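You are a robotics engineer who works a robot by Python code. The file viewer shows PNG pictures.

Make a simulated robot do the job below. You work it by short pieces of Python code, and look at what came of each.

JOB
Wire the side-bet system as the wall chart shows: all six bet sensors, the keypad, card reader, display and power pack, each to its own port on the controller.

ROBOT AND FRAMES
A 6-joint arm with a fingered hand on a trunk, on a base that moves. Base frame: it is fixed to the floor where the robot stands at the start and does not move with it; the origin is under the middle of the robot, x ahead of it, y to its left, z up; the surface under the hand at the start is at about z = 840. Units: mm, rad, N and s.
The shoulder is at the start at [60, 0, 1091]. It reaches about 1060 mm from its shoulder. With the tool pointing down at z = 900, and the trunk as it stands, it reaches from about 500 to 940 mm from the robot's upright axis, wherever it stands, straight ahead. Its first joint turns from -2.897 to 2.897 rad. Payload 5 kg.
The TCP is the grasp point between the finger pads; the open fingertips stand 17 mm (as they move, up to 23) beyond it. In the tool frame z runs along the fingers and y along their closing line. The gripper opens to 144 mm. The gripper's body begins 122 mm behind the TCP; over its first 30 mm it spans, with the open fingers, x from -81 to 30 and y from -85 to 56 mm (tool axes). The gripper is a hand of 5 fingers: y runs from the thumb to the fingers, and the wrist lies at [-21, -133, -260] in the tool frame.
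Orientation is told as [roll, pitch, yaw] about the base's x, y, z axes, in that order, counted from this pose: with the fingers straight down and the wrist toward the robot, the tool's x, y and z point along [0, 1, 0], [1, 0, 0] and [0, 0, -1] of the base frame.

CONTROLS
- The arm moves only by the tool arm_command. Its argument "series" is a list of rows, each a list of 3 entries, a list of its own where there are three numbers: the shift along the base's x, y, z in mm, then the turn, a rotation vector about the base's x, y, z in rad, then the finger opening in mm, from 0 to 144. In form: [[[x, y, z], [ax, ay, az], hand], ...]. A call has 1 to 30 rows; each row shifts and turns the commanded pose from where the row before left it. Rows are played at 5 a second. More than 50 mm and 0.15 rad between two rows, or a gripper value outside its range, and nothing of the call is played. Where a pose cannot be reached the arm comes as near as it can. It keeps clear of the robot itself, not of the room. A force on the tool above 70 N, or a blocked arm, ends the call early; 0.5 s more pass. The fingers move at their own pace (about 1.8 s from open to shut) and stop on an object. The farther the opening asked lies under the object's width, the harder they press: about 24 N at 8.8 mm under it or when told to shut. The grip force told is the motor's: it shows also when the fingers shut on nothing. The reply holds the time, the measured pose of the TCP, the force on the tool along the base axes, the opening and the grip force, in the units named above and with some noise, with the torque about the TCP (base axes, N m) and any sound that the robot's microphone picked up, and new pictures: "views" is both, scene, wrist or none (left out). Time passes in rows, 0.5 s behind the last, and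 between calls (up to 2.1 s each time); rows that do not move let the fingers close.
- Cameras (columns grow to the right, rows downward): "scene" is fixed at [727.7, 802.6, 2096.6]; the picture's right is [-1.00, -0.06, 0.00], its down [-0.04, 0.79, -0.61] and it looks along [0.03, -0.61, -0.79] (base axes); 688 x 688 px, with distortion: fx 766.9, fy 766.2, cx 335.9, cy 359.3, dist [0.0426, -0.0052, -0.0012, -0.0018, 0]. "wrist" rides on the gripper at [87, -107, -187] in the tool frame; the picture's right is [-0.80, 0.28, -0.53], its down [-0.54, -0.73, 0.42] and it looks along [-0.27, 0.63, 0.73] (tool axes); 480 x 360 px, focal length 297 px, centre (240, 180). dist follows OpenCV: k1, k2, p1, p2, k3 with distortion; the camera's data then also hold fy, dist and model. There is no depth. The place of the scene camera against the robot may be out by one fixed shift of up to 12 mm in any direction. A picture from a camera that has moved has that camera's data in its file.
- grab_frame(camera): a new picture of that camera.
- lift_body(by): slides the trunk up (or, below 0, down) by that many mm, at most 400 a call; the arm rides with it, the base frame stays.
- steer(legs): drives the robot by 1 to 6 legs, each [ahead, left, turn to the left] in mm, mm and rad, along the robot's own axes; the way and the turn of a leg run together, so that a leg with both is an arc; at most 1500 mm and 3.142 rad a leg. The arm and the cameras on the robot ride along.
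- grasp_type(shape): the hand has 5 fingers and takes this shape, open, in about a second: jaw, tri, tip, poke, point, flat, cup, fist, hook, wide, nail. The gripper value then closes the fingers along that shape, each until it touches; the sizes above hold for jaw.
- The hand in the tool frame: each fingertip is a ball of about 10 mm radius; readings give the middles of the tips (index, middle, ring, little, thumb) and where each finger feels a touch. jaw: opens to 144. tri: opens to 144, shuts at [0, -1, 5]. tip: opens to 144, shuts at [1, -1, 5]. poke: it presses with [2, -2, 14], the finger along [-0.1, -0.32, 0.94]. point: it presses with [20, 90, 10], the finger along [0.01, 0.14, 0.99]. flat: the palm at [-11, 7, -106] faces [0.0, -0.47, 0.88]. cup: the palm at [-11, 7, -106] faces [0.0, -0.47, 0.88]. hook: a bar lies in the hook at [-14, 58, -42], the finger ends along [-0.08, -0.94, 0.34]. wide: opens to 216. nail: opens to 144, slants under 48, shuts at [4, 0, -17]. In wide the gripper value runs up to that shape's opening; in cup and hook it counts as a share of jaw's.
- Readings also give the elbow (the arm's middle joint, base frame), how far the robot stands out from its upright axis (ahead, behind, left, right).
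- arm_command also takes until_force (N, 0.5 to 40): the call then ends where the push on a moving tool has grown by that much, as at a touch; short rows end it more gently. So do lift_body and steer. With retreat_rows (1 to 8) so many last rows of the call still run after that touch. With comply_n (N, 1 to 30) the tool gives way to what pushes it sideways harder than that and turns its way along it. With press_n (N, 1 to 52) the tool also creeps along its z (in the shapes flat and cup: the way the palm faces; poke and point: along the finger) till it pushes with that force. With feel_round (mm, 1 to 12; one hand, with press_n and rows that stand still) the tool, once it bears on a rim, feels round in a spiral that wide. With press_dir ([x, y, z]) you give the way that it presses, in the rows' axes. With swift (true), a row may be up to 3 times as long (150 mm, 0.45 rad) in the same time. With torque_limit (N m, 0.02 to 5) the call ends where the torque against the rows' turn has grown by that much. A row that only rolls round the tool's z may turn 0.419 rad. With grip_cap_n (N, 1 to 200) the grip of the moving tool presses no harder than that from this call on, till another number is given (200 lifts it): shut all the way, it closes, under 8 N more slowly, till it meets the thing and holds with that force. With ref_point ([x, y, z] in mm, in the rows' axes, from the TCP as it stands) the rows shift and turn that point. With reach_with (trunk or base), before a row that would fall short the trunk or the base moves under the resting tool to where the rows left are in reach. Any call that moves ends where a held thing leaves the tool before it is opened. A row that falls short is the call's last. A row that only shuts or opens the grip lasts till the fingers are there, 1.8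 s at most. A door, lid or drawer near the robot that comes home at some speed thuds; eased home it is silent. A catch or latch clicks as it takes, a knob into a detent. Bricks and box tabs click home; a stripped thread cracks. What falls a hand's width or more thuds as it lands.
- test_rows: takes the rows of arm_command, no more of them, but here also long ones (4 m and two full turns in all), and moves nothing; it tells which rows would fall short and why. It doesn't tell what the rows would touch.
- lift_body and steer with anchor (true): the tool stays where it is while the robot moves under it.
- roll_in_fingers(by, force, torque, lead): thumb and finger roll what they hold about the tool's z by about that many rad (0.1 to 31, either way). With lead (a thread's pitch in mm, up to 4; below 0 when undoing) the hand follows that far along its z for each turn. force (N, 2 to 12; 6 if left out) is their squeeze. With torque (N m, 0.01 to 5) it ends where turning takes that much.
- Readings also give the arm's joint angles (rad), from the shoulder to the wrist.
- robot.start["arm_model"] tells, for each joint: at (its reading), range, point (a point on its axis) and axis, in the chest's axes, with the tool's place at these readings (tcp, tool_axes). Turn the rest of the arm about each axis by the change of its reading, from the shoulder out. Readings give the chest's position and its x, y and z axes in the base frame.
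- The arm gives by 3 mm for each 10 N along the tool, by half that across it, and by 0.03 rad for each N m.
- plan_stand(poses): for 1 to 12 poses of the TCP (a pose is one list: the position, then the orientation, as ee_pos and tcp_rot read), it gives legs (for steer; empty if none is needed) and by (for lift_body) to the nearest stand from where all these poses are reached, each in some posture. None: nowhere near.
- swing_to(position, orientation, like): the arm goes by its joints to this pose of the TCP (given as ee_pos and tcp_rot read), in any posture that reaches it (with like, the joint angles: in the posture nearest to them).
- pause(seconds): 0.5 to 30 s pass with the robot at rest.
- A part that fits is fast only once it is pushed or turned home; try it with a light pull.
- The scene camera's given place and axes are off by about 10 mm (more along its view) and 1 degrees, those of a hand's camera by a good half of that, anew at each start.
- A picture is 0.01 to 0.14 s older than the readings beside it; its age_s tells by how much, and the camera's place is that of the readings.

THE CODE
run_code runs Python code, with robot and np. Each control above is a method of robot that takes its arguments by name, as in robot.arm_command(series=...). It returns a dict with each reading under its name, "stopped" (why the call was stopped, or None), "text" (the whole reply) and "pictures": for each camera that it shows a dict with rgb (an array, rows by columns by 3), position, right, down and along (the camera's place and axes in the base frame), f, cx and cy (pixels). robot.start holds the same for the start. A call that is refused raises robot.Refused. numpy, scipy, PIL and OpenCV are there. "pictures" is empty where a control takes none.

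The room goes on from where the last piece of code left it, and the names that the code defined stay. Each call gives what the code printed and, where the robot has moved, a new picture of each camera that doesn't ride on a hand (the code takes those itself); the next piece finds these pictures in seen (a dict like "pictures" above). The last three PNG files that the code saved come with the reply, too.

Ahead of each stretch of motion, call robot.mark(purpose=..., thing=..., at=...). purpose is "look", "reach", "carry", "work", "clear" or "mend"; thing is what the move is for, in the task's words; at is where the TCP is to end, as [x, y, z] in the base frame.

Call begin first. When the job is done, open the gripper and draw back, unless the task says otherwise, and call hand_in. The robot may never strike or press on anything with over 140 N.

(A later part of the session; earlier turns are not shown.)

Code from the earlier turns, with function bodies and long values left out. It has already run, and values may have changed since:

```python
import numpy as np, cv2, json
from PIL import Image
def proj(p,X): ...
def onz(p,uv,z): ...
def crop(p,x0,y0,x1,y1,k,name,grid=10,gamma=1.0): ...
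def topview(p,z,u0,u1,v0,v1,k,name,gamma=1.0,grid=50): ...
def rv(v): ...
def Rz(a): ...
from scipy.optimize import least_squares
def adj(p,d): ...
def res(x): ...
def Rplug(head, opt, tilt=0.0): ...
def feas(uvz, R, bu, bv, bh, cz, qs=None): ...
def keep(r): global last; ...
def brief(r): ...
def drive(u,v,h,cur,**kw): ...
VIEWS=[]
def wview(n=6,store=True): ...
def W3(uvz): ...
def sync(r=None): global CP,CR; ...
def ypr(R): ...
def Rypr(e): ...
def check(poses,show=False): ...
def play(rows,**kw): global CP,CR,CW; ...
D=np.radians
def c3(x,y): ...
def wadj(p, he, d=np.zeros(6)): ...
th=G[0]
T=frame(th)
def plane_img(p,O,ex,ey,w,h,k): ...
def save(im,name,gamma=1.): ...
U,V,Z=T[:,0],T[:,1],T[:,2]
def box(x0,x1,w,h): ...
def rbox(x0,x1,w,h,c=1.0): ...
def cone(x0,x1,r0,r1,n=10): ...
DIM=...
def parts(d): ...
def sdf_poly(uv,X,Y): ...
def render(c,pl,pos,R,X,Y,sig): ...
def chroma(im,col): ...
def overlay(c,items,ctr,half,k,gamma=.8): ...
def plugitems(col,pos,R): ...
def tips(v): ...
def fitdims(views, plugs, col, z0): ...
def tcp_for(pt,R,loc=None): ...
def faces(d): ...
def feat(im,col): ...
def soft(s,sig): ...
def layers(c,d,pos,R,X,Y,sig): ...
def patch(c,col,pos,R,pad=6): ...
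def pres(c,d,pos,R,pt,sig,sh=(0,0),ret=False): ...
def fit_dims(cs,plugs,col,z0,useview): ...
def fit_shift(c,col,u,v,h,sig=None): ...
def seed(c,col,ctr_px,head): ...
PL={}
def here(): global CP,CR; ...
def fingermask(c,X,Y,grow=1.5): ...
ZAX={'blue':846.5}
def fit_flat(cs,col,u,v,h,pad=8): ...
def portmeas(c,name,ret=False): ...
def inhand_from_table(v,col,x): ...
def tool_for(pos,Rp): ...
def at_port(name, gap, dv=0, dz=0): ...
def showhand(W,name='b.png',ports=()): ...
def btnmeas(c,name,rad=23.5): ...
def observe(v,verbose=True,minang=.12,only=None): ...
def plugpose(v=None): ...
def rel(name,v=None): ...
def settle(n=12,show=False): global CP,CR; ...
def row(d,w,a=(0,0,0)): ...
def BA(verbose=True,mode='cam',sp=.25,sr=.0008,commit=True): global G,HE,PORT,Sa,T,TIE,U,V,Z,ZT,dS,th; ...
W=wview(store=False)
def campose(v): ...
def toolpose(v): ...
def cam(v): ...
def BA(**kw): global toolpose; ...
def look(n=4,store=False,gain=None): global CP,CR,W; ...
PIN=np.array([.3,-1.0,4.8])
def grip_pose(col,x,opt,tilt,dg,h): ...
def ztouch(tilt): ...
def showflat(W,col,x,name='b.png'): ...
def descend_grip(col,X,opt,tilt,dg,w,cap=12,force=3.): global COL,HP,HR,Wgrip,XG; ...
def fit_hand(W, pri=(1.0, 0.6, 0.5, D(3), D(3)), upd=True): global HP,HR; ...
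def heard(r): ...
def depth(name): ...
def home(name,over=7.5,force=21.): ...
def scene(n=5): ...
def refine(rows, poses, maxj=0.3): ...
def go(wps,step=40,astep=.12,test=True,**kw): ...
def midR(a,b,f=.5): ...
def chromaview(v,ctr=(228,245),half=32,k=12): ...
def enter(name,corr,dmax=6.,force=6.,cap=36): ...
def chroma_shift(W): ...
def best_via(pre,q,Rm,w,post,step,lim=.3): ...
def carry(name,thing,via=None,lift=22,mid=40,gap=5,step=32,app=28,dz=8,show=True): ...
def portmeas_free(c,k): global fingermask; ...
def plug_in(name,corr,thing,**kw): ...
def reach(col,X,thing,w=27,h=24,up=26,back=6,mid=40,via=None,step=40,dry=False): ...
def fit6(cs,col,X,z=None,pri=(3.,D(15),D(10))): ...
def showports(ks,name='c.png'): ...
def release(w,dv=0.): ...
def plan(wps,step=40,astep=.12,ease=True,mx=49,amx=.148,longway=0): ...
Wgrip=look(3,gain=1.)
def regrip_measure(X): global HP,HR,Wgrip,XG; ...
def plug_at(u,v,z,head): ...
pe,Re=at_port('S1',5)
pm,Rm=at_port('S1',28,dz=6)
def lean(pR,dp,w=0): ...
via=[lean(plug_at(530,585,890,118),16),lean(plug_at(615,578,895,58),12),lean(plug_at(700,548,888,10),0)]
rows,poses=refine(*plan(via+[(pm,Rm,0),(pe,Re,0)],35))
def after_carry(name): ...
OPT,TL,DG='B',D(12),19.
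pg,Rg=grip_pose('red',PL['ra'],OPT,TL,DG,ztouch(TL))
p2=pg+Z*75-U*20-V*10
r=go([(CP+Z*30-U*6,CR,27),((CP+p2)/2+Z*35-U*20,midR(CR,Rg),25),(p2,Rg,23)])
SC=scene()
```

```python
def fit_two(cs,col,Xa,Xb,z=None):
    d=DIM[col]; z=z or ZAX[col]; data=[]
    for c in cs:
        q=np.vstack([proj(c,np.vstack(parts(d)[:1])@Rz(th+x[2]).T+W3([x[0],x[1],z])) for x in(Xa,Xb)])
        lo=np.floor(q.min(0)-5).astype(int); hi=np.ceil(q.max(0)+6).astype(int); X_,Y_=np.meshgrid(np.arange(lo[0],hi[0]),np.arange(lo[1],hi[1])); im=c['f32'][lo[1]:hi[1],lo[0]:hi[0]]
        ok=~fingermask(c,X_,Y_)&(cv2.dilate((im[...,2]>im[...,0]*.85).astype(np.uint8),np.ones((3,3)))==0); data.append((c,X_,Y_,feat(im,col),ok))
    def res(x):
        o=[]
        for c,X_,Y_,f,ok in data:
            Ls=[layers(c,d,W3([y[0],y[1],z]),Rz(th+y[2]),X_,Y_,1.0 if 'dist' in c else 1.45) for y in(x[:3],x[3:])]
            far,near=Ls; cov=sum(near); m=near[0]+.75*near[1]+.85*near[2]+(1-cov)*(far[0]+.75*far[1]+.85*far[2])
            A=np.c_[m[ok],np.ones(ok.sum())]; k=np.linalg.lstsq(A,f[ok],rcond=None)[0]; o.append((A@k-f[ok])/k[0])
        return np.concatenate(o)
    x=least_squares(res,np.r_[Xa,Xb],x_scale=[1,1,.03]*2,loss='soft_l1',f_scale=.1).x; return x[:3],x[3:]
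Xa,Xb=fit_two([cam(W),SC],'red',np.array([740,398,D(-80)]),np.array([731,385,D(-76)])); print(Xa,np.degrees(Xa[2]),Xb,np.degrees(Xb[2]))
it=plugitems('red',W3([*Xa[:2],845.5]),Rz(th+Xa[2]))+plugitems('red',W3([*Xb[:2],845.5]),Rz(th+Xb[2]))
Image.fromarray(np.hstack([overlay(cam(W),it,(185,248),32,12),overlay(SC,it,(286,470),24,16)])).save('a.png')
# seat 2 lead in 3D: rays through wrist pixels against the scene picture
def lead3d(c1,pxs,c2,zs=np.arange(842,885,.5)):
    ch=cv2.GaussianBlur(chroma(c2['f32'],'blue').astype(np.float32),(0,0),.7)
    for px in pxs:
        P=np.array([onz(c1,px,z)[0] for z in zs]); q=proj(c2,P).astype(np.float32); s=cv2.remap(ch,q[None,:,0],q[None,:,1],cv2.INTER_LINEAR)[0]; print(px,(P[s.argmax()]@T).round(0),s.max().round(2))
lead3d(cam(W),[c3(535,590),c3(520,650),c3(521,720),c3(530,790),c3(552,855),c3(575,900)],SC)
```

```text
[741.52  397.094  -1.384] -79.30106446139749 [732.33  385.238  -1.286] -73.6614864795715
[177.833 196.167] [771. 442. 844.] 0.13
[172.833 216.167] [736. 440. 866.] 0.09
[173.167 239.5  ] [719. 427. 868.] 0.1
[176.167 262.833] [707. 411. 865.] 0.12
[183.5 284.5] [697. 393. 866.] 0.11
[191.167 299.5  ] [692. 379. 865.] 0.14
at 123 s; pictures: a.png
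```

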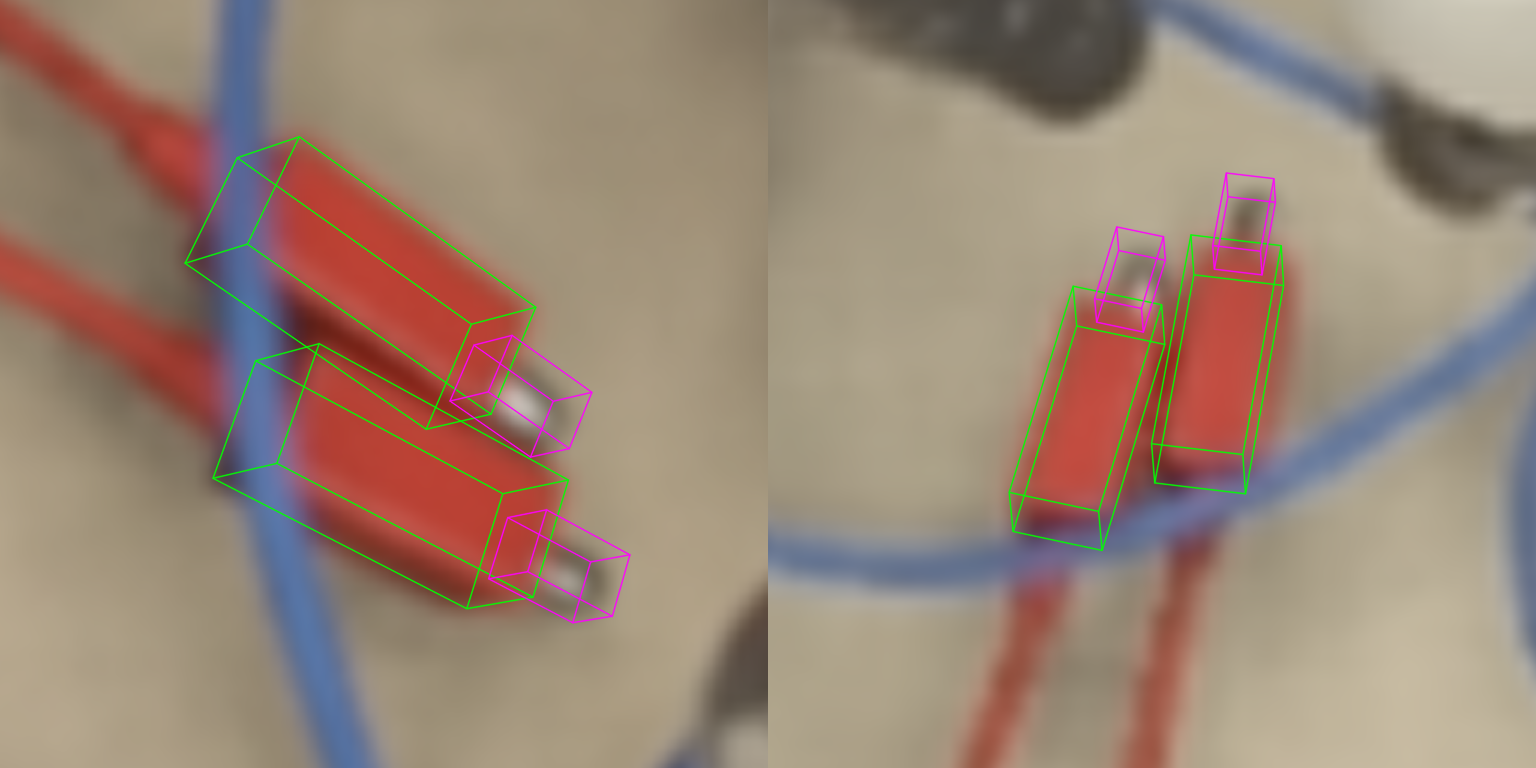

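```python
OPT,TL,DG='B',D(6),19.
hb=Xb[2]; ax=np.array([np.cos(hb),np.sin(hb),0]); lat=np.array([-np.sin(hb),np.cos(hb),0])  # lat: toward the other plug
Rb=Rplug(hb,'B',TL); Rl=rv(T@ax*D(-7))@Rb
print('index minus thumb height',(Rl@np.array([0,30,0]))[2]); 
if (Rl@np.array([0,30,0]))[2]<0: Rl=rv(T@ax*D(7))@Rb
ctr=np.array([Xb[0],Xb[1],0])-ax*14+lat*1.0
robot.mark(purpose="mend",thing="slide the red plugs apart",at=W3([*ctr[:2],862]).round().tolist())
TH=np.array([0.1,-15.3,4.0])
look(1,gain=.7)
r=go([(tcp_for(W3([*ctr[:2],892]),Rl,TH),Rl,10),(tcp_for(W3([*ctr[:2],872]),Rl,TH),Rl,8)],25); print(r['fingertips'])
look(gain=.7); print('tips',tips(W)@T,'want',ctr)
it=plugitems('red',W3([*Xa[:2],845.5]),Rz(th+Xa[2]))+plugitems('red',W3([*Xb[:2],845.5]),Rz(th+Xb[2]))+[('ball',np.r_[t,9.5],(0,255,255)) for t in tips(W)]
Image.fromarray(overlay(cam(W),it,(220,250),65,7,.6)).save('a.png')
```

```text
index minus thumb height -3.656080302154423
CHECK 9.448741251779137e-05 1.0058528405659062
[[-0.17  0.27  2.03 -0.69  0.21  0.44]
 [-0.15  0.28  2.03 -0.62  0.16  0.38]
 [-0.14  0.29  2.04 -0.49  0.11  0.26]
 [-0.12  0.3   2.04 -0.16  0.06 -0.06]
 [-0.11  0.31  2.04  0.85  0.04 -1.06]
 [-0.1   0.32  2.04  1.32  0.04 -1.53]
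 [-0.1   0.33  2.05  1.73  0.05 -1.95]
 [-0.1   0.34  2.05  2.    0.06 -2.23]
 [-0.1   0.35  2.05  2.16  0.07 -2.4 ]
 [-0.1   0.38  2.05  2.42  0.09 -2.67]]
would fall short: row 5 (row 5: the arm can't take that pose from this posture; short by 4.0 mm and 0.017 rad; another posture of the arm reaches the last pose; with reach_with the robot looks for a place from which the rows are in reach)
fingertips at the last pose, as now bent (base frame): [[861.0, 119.0, 873.0], [825.0, 116.0, 943.0], [817.0, 94.0, 956.0], [812.0, 80.0, 967.0], [815.0, 121.0, 869.0]]
Traceback (most recent call last):
  File "code70", line 11, in <module>
    r=go([(tcp_for(W3([*ctr[:2],892]),Rl,TH),Rl,10),(tcp_for(W3([*ctr[:2],872]),Rl,TH),Rl,8)],25); print(r['fingertips'])
  File "code46", line 16, in go
    print('CHECK',w,j); check(poses,True); print(robot.test_rows(series=rows[:30])['text']); raise RuntimeError('path')
                                                                                             ^^^^^^^^^^^^^^^^^^^^^^^^^^
RuntimeError: path
at 123 s; pictures: scene
```

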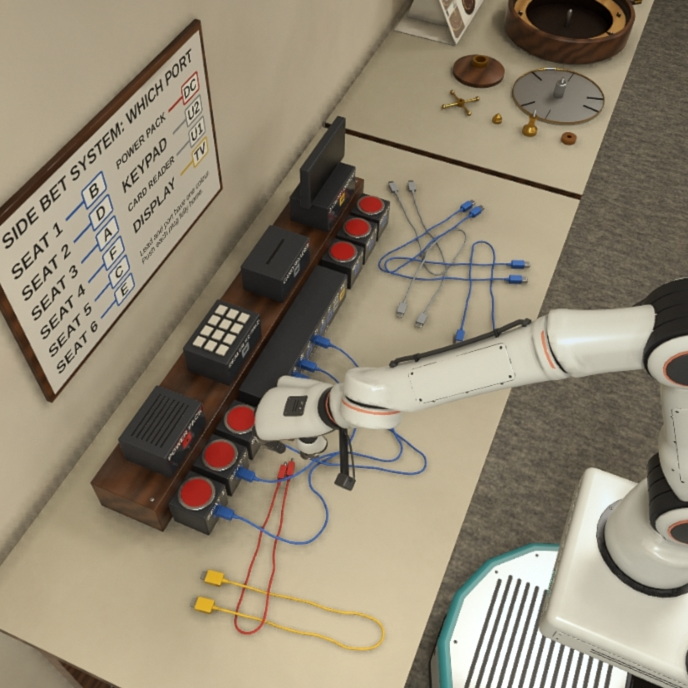

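```python
for cz in(1090,1035):
    for nm,tl in(('DC',6),('PP',12),('PP',15)):
        R=Rplug(0,'B',D(tl)); p=tcp_for(PORT[nm]-U*13+Z*8,R); b=feas(p@T,R,57,317.5,th,cz); print(cz,nm,tl,None if b is None else b[0].round(2))
    p=tcp_for(W3([*ctr[:2],863]),Rb,TH); b=feas(p@T,Rb,57,317.5,th,cz); print(cz,'drag',b[0].round(2))
r=go([(tcp_for(W3([*ctr[:2],928]),Rb,TH),Rb,8)],25); print(r['joint angles'])
r=keep(robot.lift_body(by=-55)); brief(r); print(r['fingertips'],r['joint angles'],r['chest position'])
look(gain=1.); print('tips',tips(W)@T,'want',ctr)
def showreds(name='a.png'):
    it=plugitems('red',W3([*Xa[:2],845.5]),Rz(th+Xa[2]))+plugitems('red',W3([*Xb[:2],845.5]),Rz(th+Xb[2]))+[('ball',np.r_[t,9.5],(0,255,255)) for t in tips(W)]
    Image.fromarray(overlay(cam(W),it,(220,250),65,7,.6)).save(name)
showreds()
```

```text
1090 DC 6 [ 0.23  0.87  0.    1.15  0.24  1.52 -2.54]
1090 PP 12 [-0.03  0.93  0.    0.84  0.26  1.46 -2.22]
1090 PP 15 [-0.03  0.87  0.    0.95  0.32  1.36 -2.25]
1090 drag [-0.11  0.44  0.    1.93  0.15  0.14 -0.43]
1035 DC 6 [ 0.23  0.81  0.    1.11  0.19  1.61 -2.51]
1035 PP 12 [-0.03  0.92  0.    0.72  0.19  1.58 -2.18]
1035 PP 15 [-0.03  0.85  0.    0.85  0.25  1.48 -2.21]
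1035 drag [-0.11  0.35  0.    1.9   0.03  0.28 -0.37]
t 123.8 uvz [743.7 404.9 931.7] rot [-0.101, 0.005, -0.072] F(uvz) [-0.1  0.2  0.1] w 11.5 g 10.8 stop None
[-0.108, 0.321, 0.0, 1.911, 0.024, 0.305, -0.377]
t 125.0 uvz [744.8 406.4 876.3] rot [-0.102, 0.004, -0.074] F(uvz) [ 1.3  0.  -0.2] w 9.1 g 0.0 stop None
[[1.4, 12.8, 5.0], [-11.8, -4.8, -67.0], [-35.0, -10.5, -78.8], [-51.1, -11.9, -87.7], [0.3, -14.7, 3.8]] [-0.108, 0.321, 0.0, 1.909, 0.023, 0.304, -0.374] [168.6, 278.7, 1035.6]
tips [[756.823 409.036 871.41 ]
 [730.683 400.464 872.85 ]] want [729.351 398.954   0.   ]
at 125 s; pictures: scene, a.png
```

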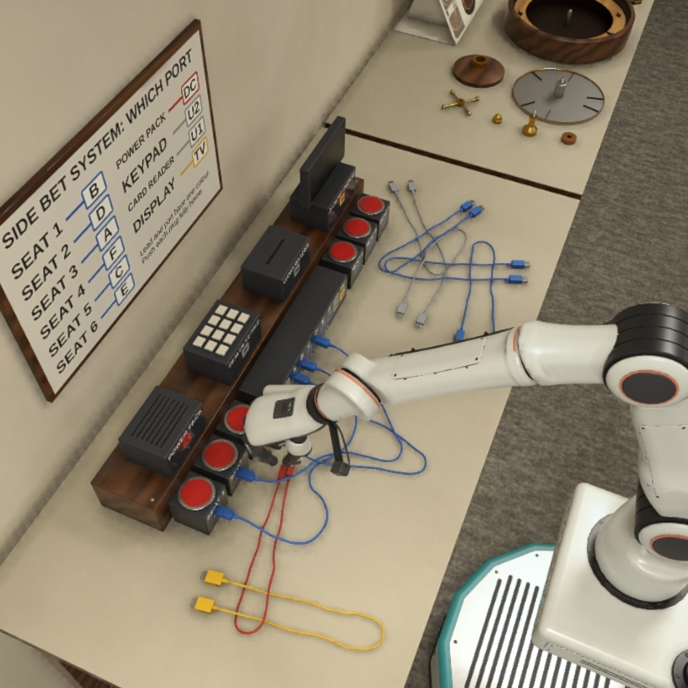

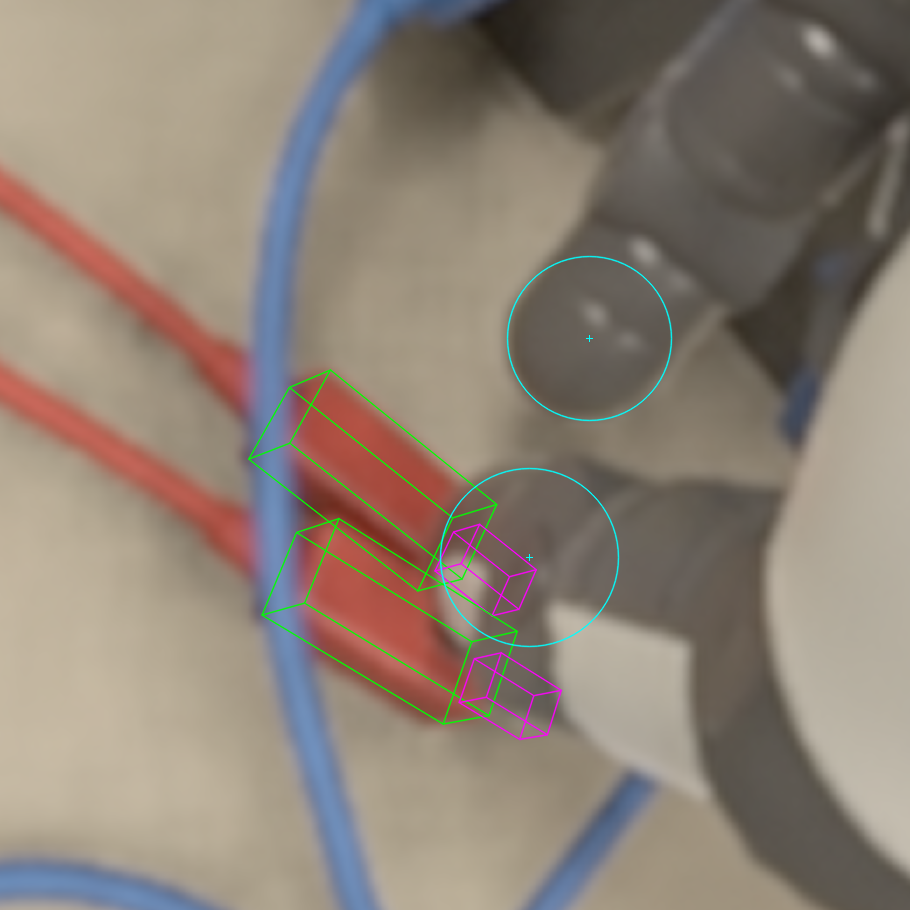

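```python
rows=[row([-2.2,-1.5,-4],9)]+[row([0,0,-3],9)]*5
r=play(rows,until_force=2.5); brief(r); print(r.get('touch'),r['fingertips'])
look(gain=1.); print('tips',tips(W)@T); 
if r.get('touch'):
    for t in r['touch']:
        if t is not None: print('touch at',(CP+CR@np.array(t))@T)
showreds()
```

```text
t 126.3 uvz [741.9 402.7 869.7] rot [-0.102, 0.002, -0.073] F(uvz) [-1.5 -0.9  1.2] w 9.1 g 0.2 stop stopped in row 4: the force on the tool changed by as much as was asked; the commanded pose now lies on the row's line, as far along as the tool got
[None, [-15.9, 53.0, -39.3], None, None, None] [[1.5, 14.5, 6.3], [-11.8, -4.8, -67.0], [-35.0, -10.5, -78.8], [-51.1, -11.9, -87.7], [0.7, -16.3, 4.7]]
tips [[754.989 407.881 863.207]
 [725.593 398.678 864.952]]
touch at [795.594 406.509 910.257]
at 126 s; pictures: scene, a.png
```

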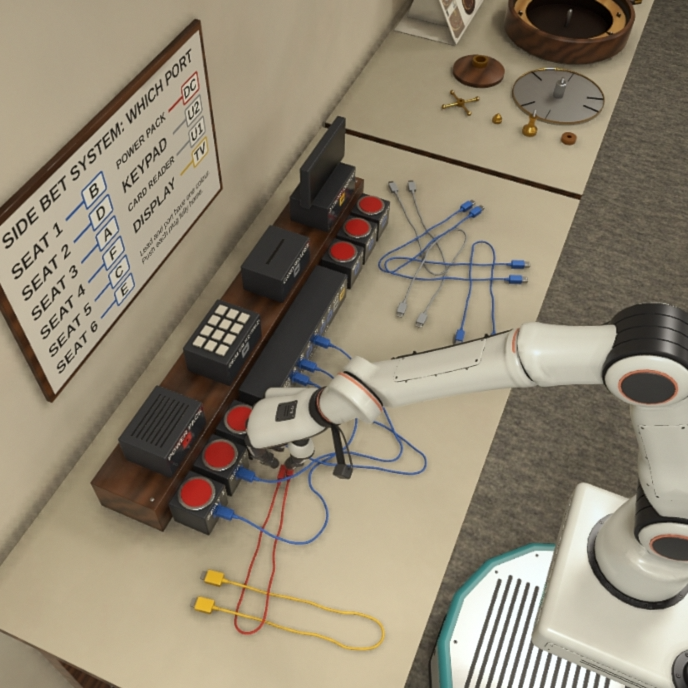

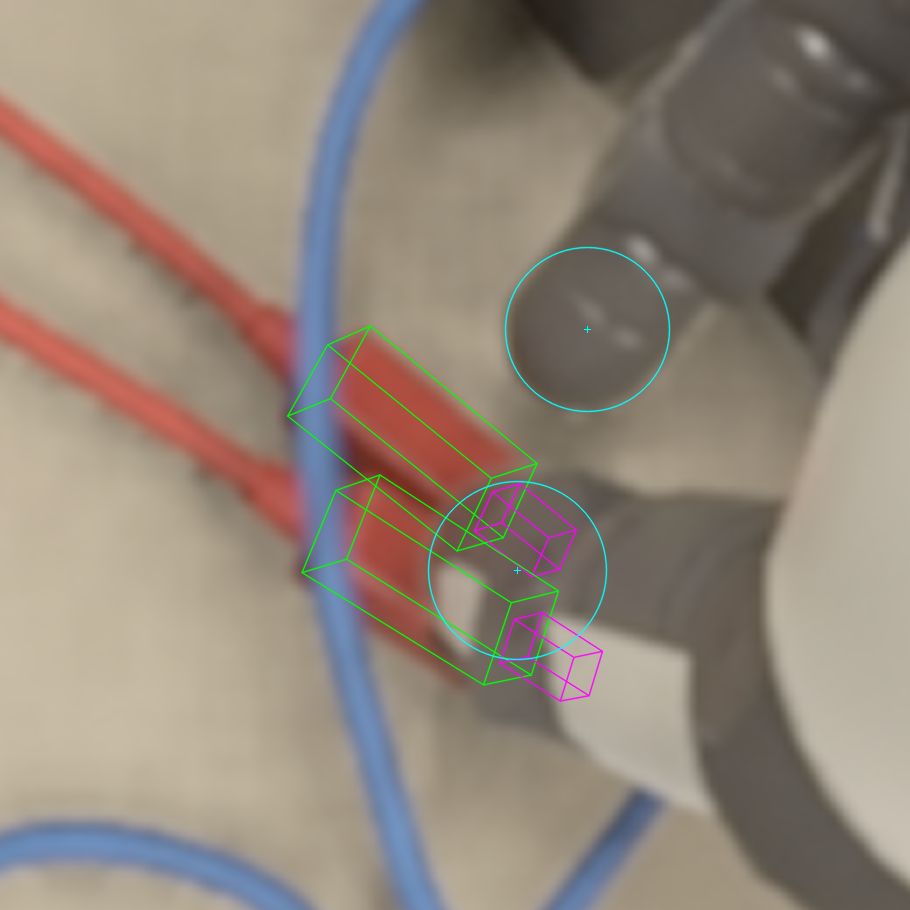

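```python
TH=np.array([.6,-16.,4.5]); Rl=rv(T@ax*D(8))@Rb; print((Rl@np.array([0,30,0]))[2])
rows,poses=plan([(tcp_for(W3([727.5,399,866]),Rl,TH),Rl,9)],astep=.05,ease=False)
p=poses[-1][0]; print(check(poses+[(p-Z*6,Rl),(p-Z*6-T@lat*20,Rl)],True))
rows+=[row([0,0,-2],9)]*5
r=play(rows,until_force=2.); brief(r); print(r.get('touch'),r['fingertips'])
look(gain=1.); print('tips',tips(W)@T); 
def touches(r):
    for t in r.get('touch') or []:
        if t is not None: print('touch at',((CP+CR@np.array(t))@T).round(1))
touches(r); showreds()
```

```text
4.175193028801964
[[-0.1   0.31  1.97  0.16  0.2  -0.46]
 [-0.1   0.29  2.01  0.4   0.13 -0.66]
 [-0.09  0.28  2.05  1.11  0.07 -1.34]
 [-0.09  0.29  2.05  1.34  0.07 -1.57]
 [-0.08  0.24  2.11  1.65  0.07 -1.89]]
(np.float64(8.118131861896844e-05), np.float64(0.708138204153864), array([-0.084,  0.243,  0.   ,  2.114,  1.648,  0.071, -1.89 ]))
t 127.9 uvz [742.5 400.7 873.1] rot [-0.1, -0.111, -0.069] F(uvz) [0.8 0.1 2.5] w 7.1 g 0.0 stop stopped in row 5: the force on the tool changed by as much as was asked; the commanded pose now lies on the row's line, as far along as the tool got
[None, None, None, None, [5.1, -19.5, 17.2]] [[1.5, 14.5, 6.3], [-12.6, -4.7, -67.1], [-35.0, -10.5, -78.8], [-51.1, -11.9, -87.7], [-0.6, -14.8, 4.5]]
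tips [[756.249 405.976 868.226]
 [728.629 395.888 867.   ]]
touch at [724.3 399.2 853.4]
at 128 s; pictures: scene, a.png
```

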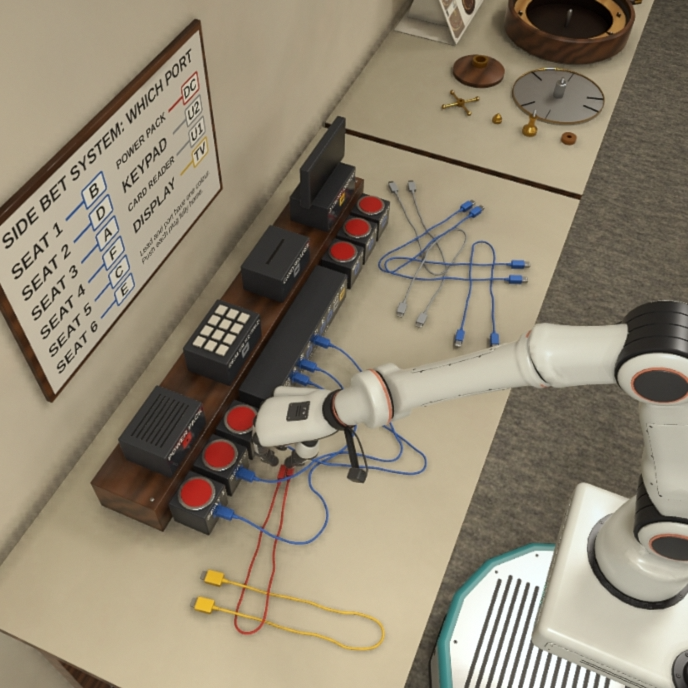

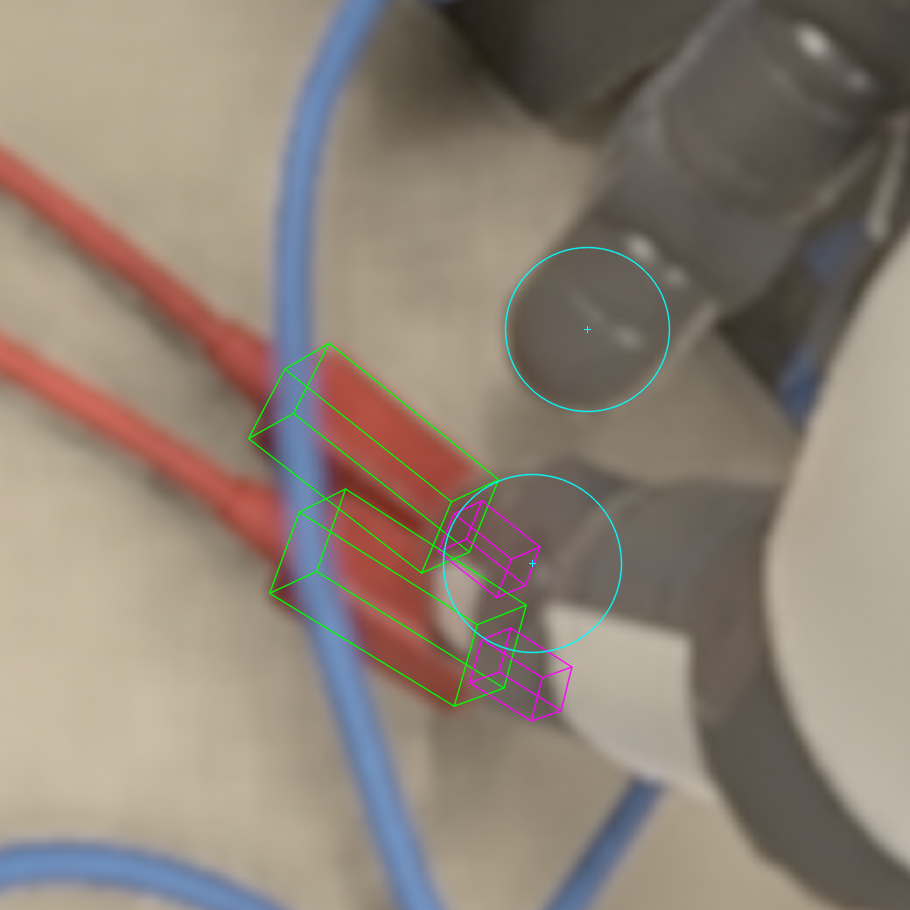

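```python
print(r['joint angles'])
rows=[row(np.array([0,0,2.5])+lat*2,9),row(lat*4,9)]+[row([0,0,-1.5],9)]*4
r=play(rows); brief(r) if False else None
```

```text
[-0.089, 0.283, 0.0, 2.026, 0.665, 0.106, -0.92]
at 129 s; pictures: scene
```

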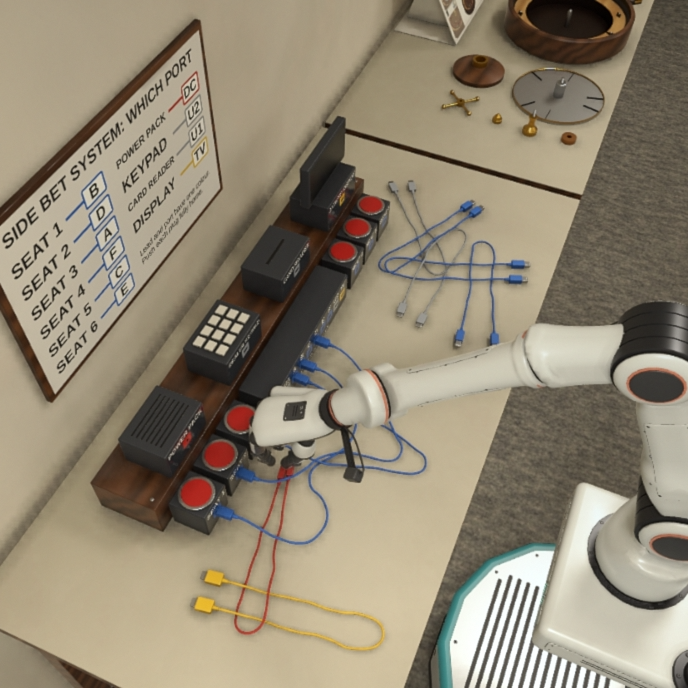

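```python
brief(r); print(r.get('touch'),r['fingertips'],r['joint angles'])
look(gain=1.); print('tips',tips(W)@T); touches(r); showreds()
```

```text
t 129.3 uvz [747.4 405.1 872.9] rot [-0.097, -0.111, -0.07] F(uvz) [-2.9  1.9 11.7] w 7.9 g 0.1 stop None
[None, None, None, None, [5.5, -18.6, 17.4]] [[1.5, 14.5, 6.3], [-12.6, -4.7, -67.1], [-35.0, -10.5, -78.8], [-51.1, -11.9, -87.7], [-0.1, -13.7, 3.9]] [-0.091, 0.298, 0.0, 2.007, 0.644, 0.108, -0.897]
tips [[761.247 409.17  868.157]
 [734.463 399.908 867.575]]
touch at [730.1 403.1 853.1]
at 130 s; pictures: a.png
```

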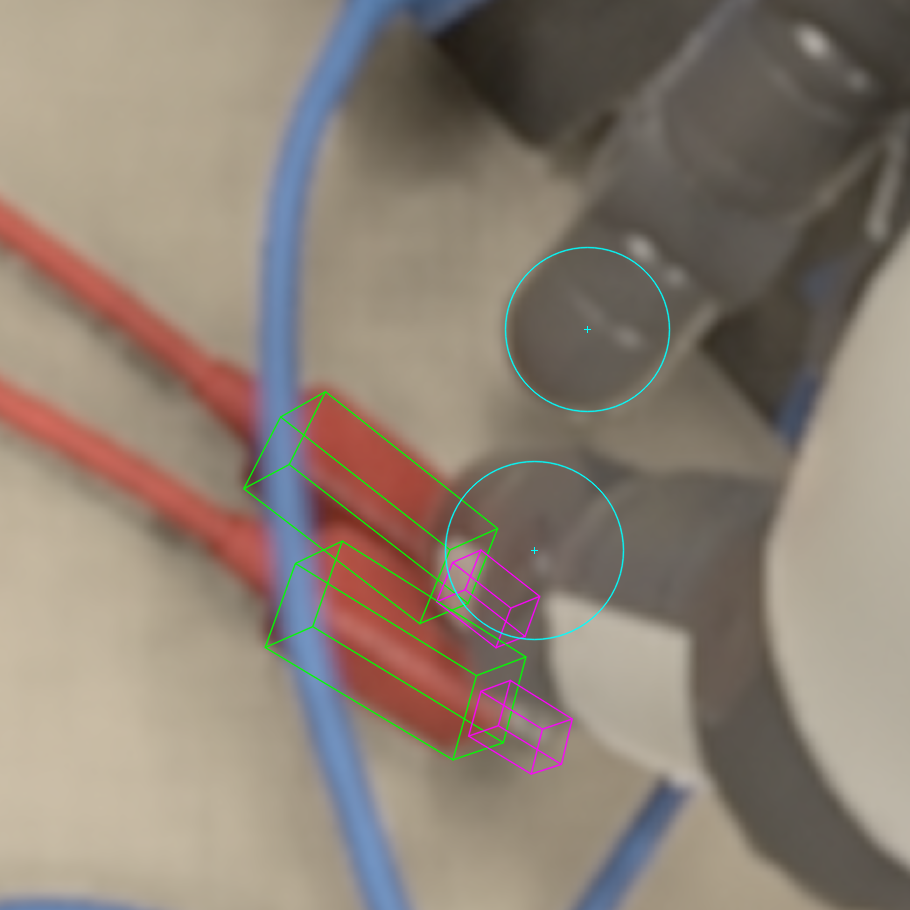

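```python
rows=[row(np.array([0,0,1.6])-lat*2,9),row(np.array([0,0,.8])-lat*4,9)]+[row(-lat*4.5,9)]*4
r=play(rows); brief(r); print(r.get('touch'),r['joint angles'])
look(gain=1.); print('tips',tips(W)@T); touches(r); showreds(); SC=scene(); topview(SC,846,660,800,340,480,6,'b.png',grid=10);
```

```text
t 131.5 uvz [724.9 398.  869.9] rot [-0.099, -0.111, -0.07] F(uvz) [-0.6 -0.2  0.8] w 8.8 g 0.2 stop None
None [-0.086, 0.244, 0.0, 2.084, 0.85, 0.093, -1.101]
tips [[739.006 403.121 865.917]
 [710.396 393.582 864.588]]
at 132 s; pictures: scene, a.png, b.png
```

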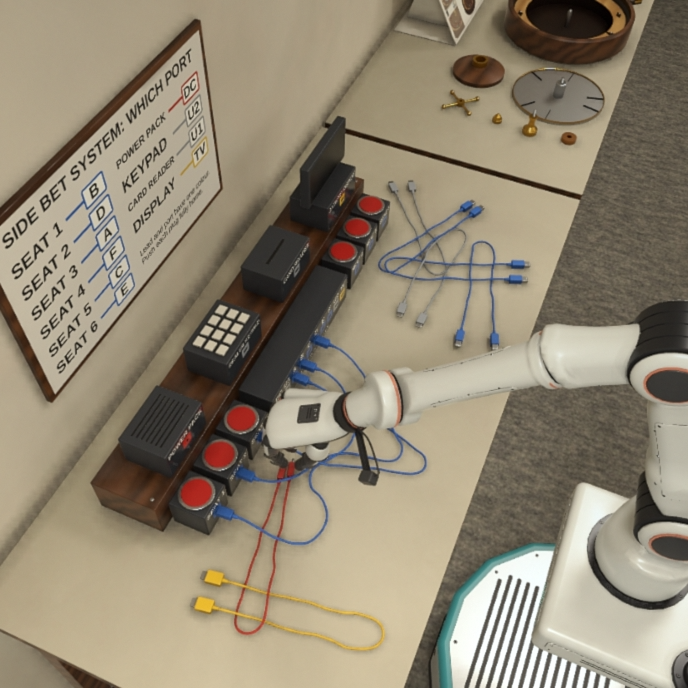

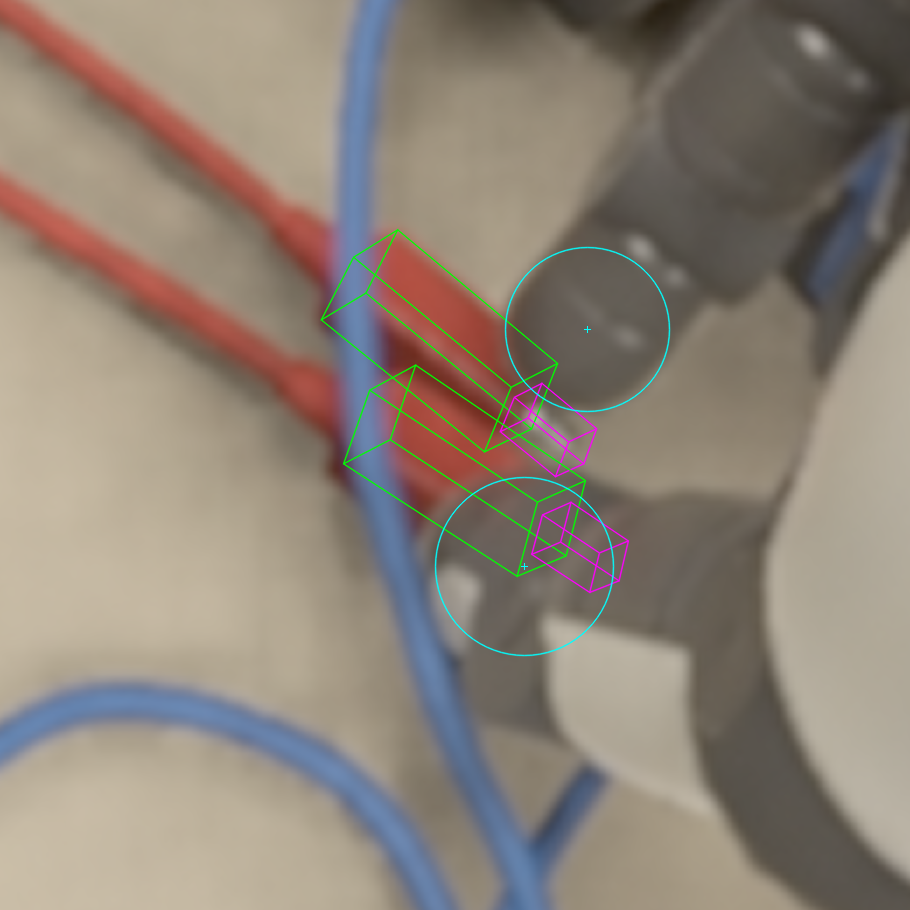

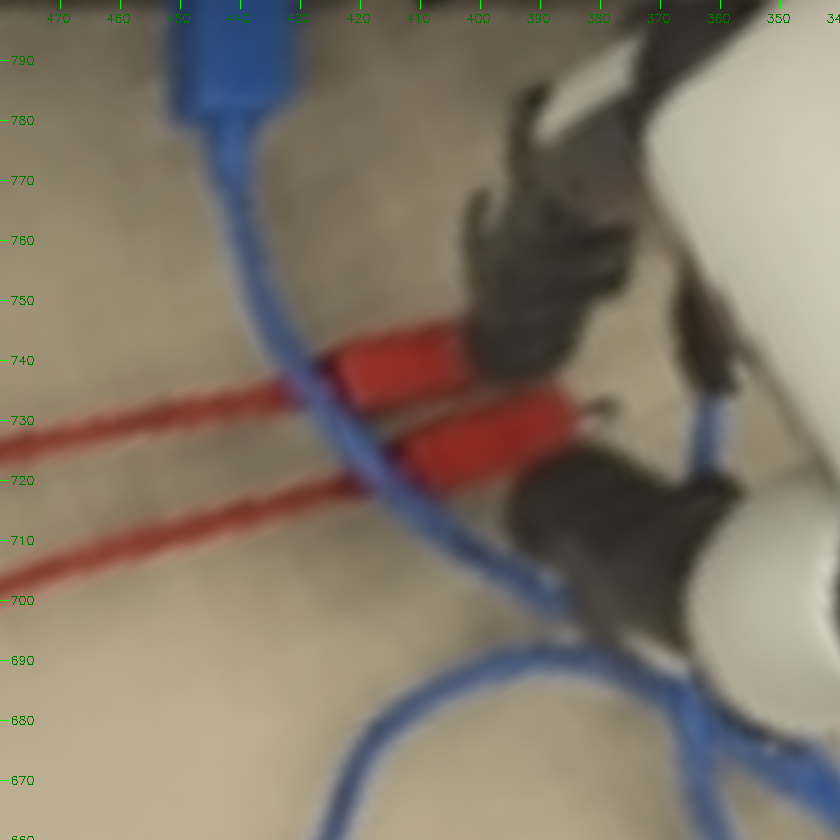

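```python
ZAX['red']=846.7; DIM['red'].update(W=11.,H=10.5)
Xa,Xb=fit_two([cam(VIEWS[-1])],'red',Xa,Xb); print(Xa,Xb,np.degrees([Xa[2],Xb[2]]))
for hh,ln,cz in[(-74,8,1035),(-74,10,1035),(-80,9,1035),(-84,9,1035),(-76,9,980)]:
    a_=np.array([np.cos(D(hh)),np.sin(D(hh)),0]); R=rv(T@a_*D(ln))@Rplug(D(hh),'B',D(4))
    print(hh,ln,cz,[feas(tcp_for(W3(p),R,np.array([0,-11.5,4.3]))@T,R,57,317.5,th,cz,[last['joint angles']])[0][4:].round(2) for p in([742,387,863],[724,400,860])])
```

```text
[740.385 397.686  -1.395] [731.726 385.97   -1.282] [-79.947 -73.426]
-74 8 1035 [array([ 1.17,  0.13, -1.44]), array([ 1.37,  0.1 , -1.61])]
-74 10 1035 [array([ 1.66,  0.13, -1.93]), array([ 1.95,  0.12, -2.19])]
-80 9 1035 [array([ 1.09,  0.01, -1.2 ]), array([ 0.6 , -0.03, -0.67])]
-84 9 1035 [array([ 1.67, -0.07, -1.68]), array([ 1.39, -0.1 , -1.36])]
-76 9 980 [array([ 0.48,  0.18, -0.73]), array([ 0.42,  0.15, -0.64])]
at 132 s; pictures: none, as the robot has not moved
```

```python
Rl=rv(T@ax*D(8.5))@Rplug(hb,'B',D(5)); TH=np.array([0,-11.8,4.3])
r=go([(CP+Z*6,CR,6),(tcp_for(W3([741,386.5,870]),Rl,TH),Rl,2)],14,until_force=None) if False else go([(CP+Z*6,CR,6),(tcp_for(W3([741,386.5,870]),Rl,TH),Rl,2)],14)
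print(r.get('touch'),r['fingertips'],r['joint angles'])
look(gain=1.); print('tips',tips(W)@T); touches(r); showreds()
print(fit_two([cam(W)],'red',Xa,Xb))
```

```text
t 133.5 uvz [754.7 389.9 875.6] rot [-0.093, -0.151, -0.072] F(uvz) [-0.6 -0.5 -0.3] w 0.1 g 24.2 stop None
None [[2.1, 7.0, 6.5], [-12.1, -5.2, -80.1], [-34.3, -9.4, -89.9], [-52.5, -9.0, -98.1], [0.5, -8.3, 4.0]] [-0.054, 0.291, 0.0, 2.021, 1.22, 0.112, -1.494]
tips [[761.258 393.074 870.036]
 [746.739 387.419 870.373]]
(array([741.133, 398.354,  -1.363]), array([729.608, 386.833,  -1.272]))
at 134 s; pictures: scene, a.png
```

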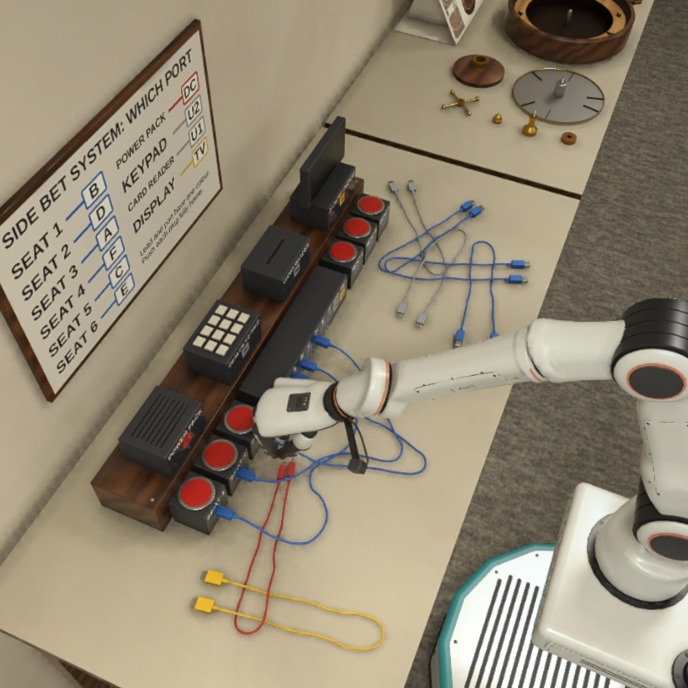

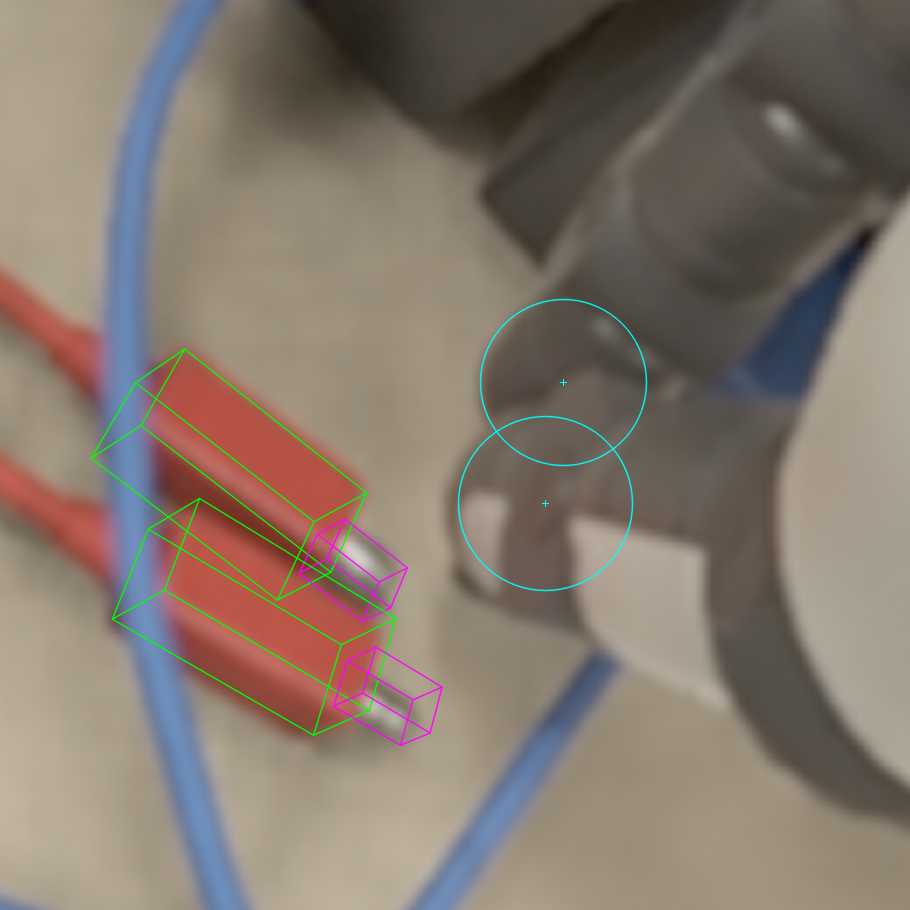

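```python
Xa,Xb=np.array([741.1,398.3,D(-78.5)]),np.array([729.6,386.8,D(-73)])
cur=tips(W)[1]@T; rows=[]
for q in[(742.5,387.5,866.5),(740.5,387.5,863.5),(737,388.5,862),(732.5,391.5,861),(728,395.5,860),(723,400,859.5)]:
    rows.append(row(np.array(q)-cur,2)); cur=np.array(q)
r=play(rows,until_force=5.); brief(r); print(r.get('touch'),r['joint angles'])
look(gain=1.); print('tips',tips(W)@T); touches(r); showreds(); SC=scene(); topview(SC,846,660,800,340,480,6,'b.png',grid=10);
```

```text
t 137.8 uvz [729.2 403.8 866.7] rot [-0.093, -0.149, -0.072] F(uvz) [-0.3  0.5 -0.7] w 0.1 g 24.0 stop None
None [-0.089, 0.253, 0.0, 2.103, 1.733, 0.079, -1.969]
tips [[735.798 407.946 862.101]
 [724.591 397.406 863.864]]
at 139 s; pictures: scene, a.png, b.png
```

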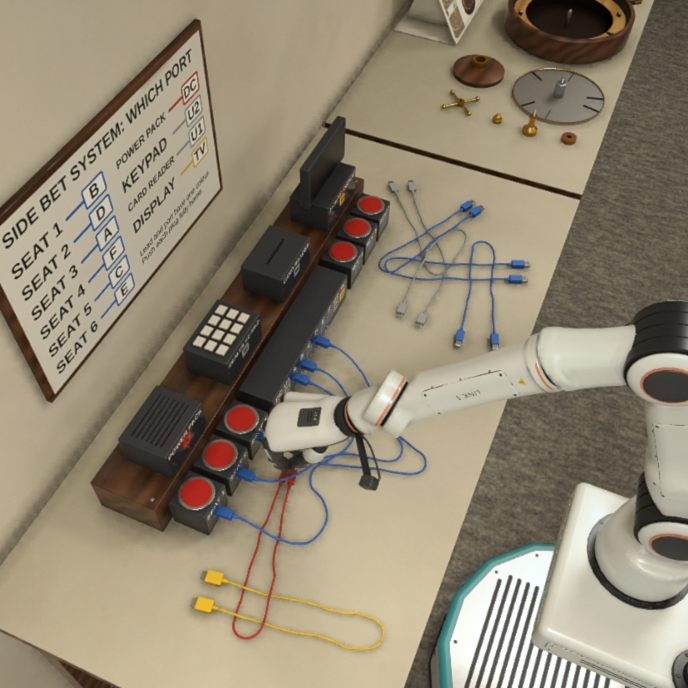

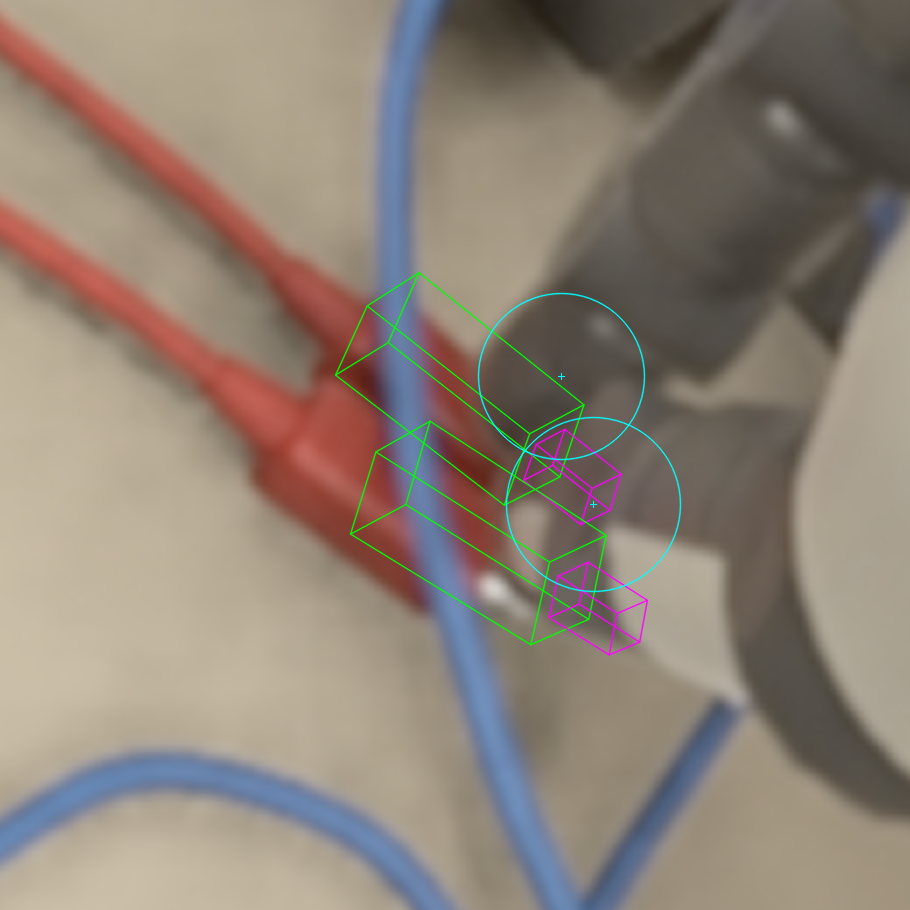

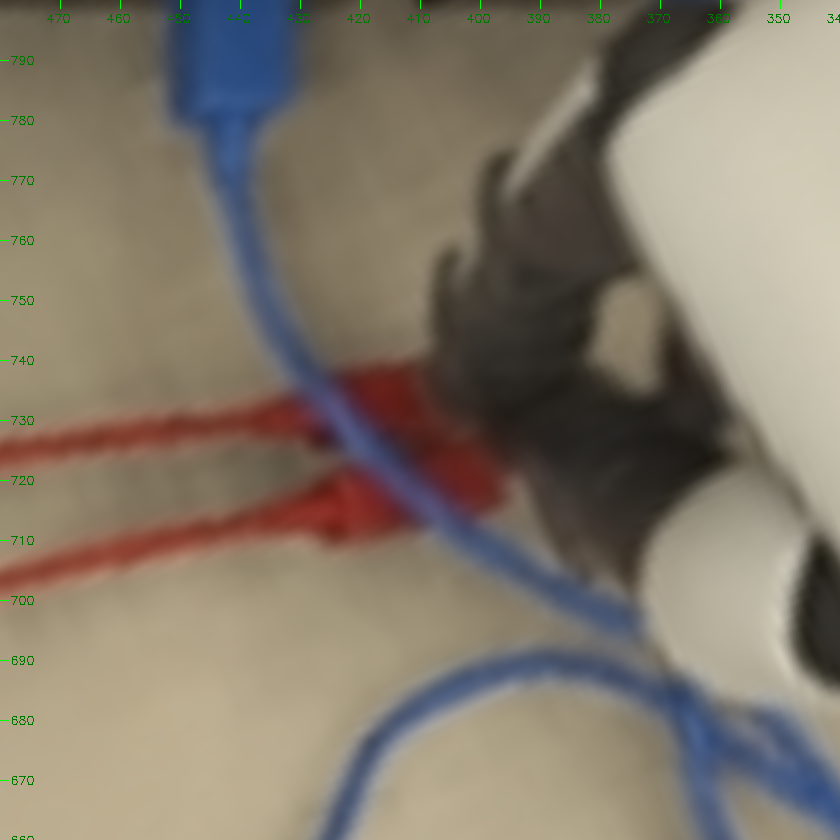

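```python
import inspect
SC=scene(8)
topview(SC,846,400,960,-480,760,1.15,'a.png')
W=look(4)
crop(W,0,0,480,360,3,'b.png',20,.7)
topview(SC,846,620,900,280,760,3,'c.png',grid=20)
print(DIM,ZAX,PIN)
```

```text
{'blue': {'L': np.float64(27.11393200373625), 'W': np.float64(14.955903513446241), 'H': np.float64(11.04373941336816), 'tl': 12.5, 'tw': 11.7, 'th': 8.0}, 'grey': {'L': 28.0, 'W': 16.0, 'H': 8.0, 'tl': 12.0, 'tw': 12.0, 'th': 4.5}, 'red': {'L': np.float64(26.868982103240832), 'W': 11.0, 'H': 10.5, 'tl': 9.5, 'tw': 5.5, 'th': 5.5}, 'yellow': {'L': 28.0, 'W': 21.0, 'H': 10.0, 'tl': 9.0, 'tw': 14.0, 'th': 4.5}} {'blue': 846.5, 'red': 846.7, 'grey': 844.5, 'yellow': 845.5} [ 0.3 -1.   4.8]
at 141 s; pictures: a.png, b.png, c.png
```

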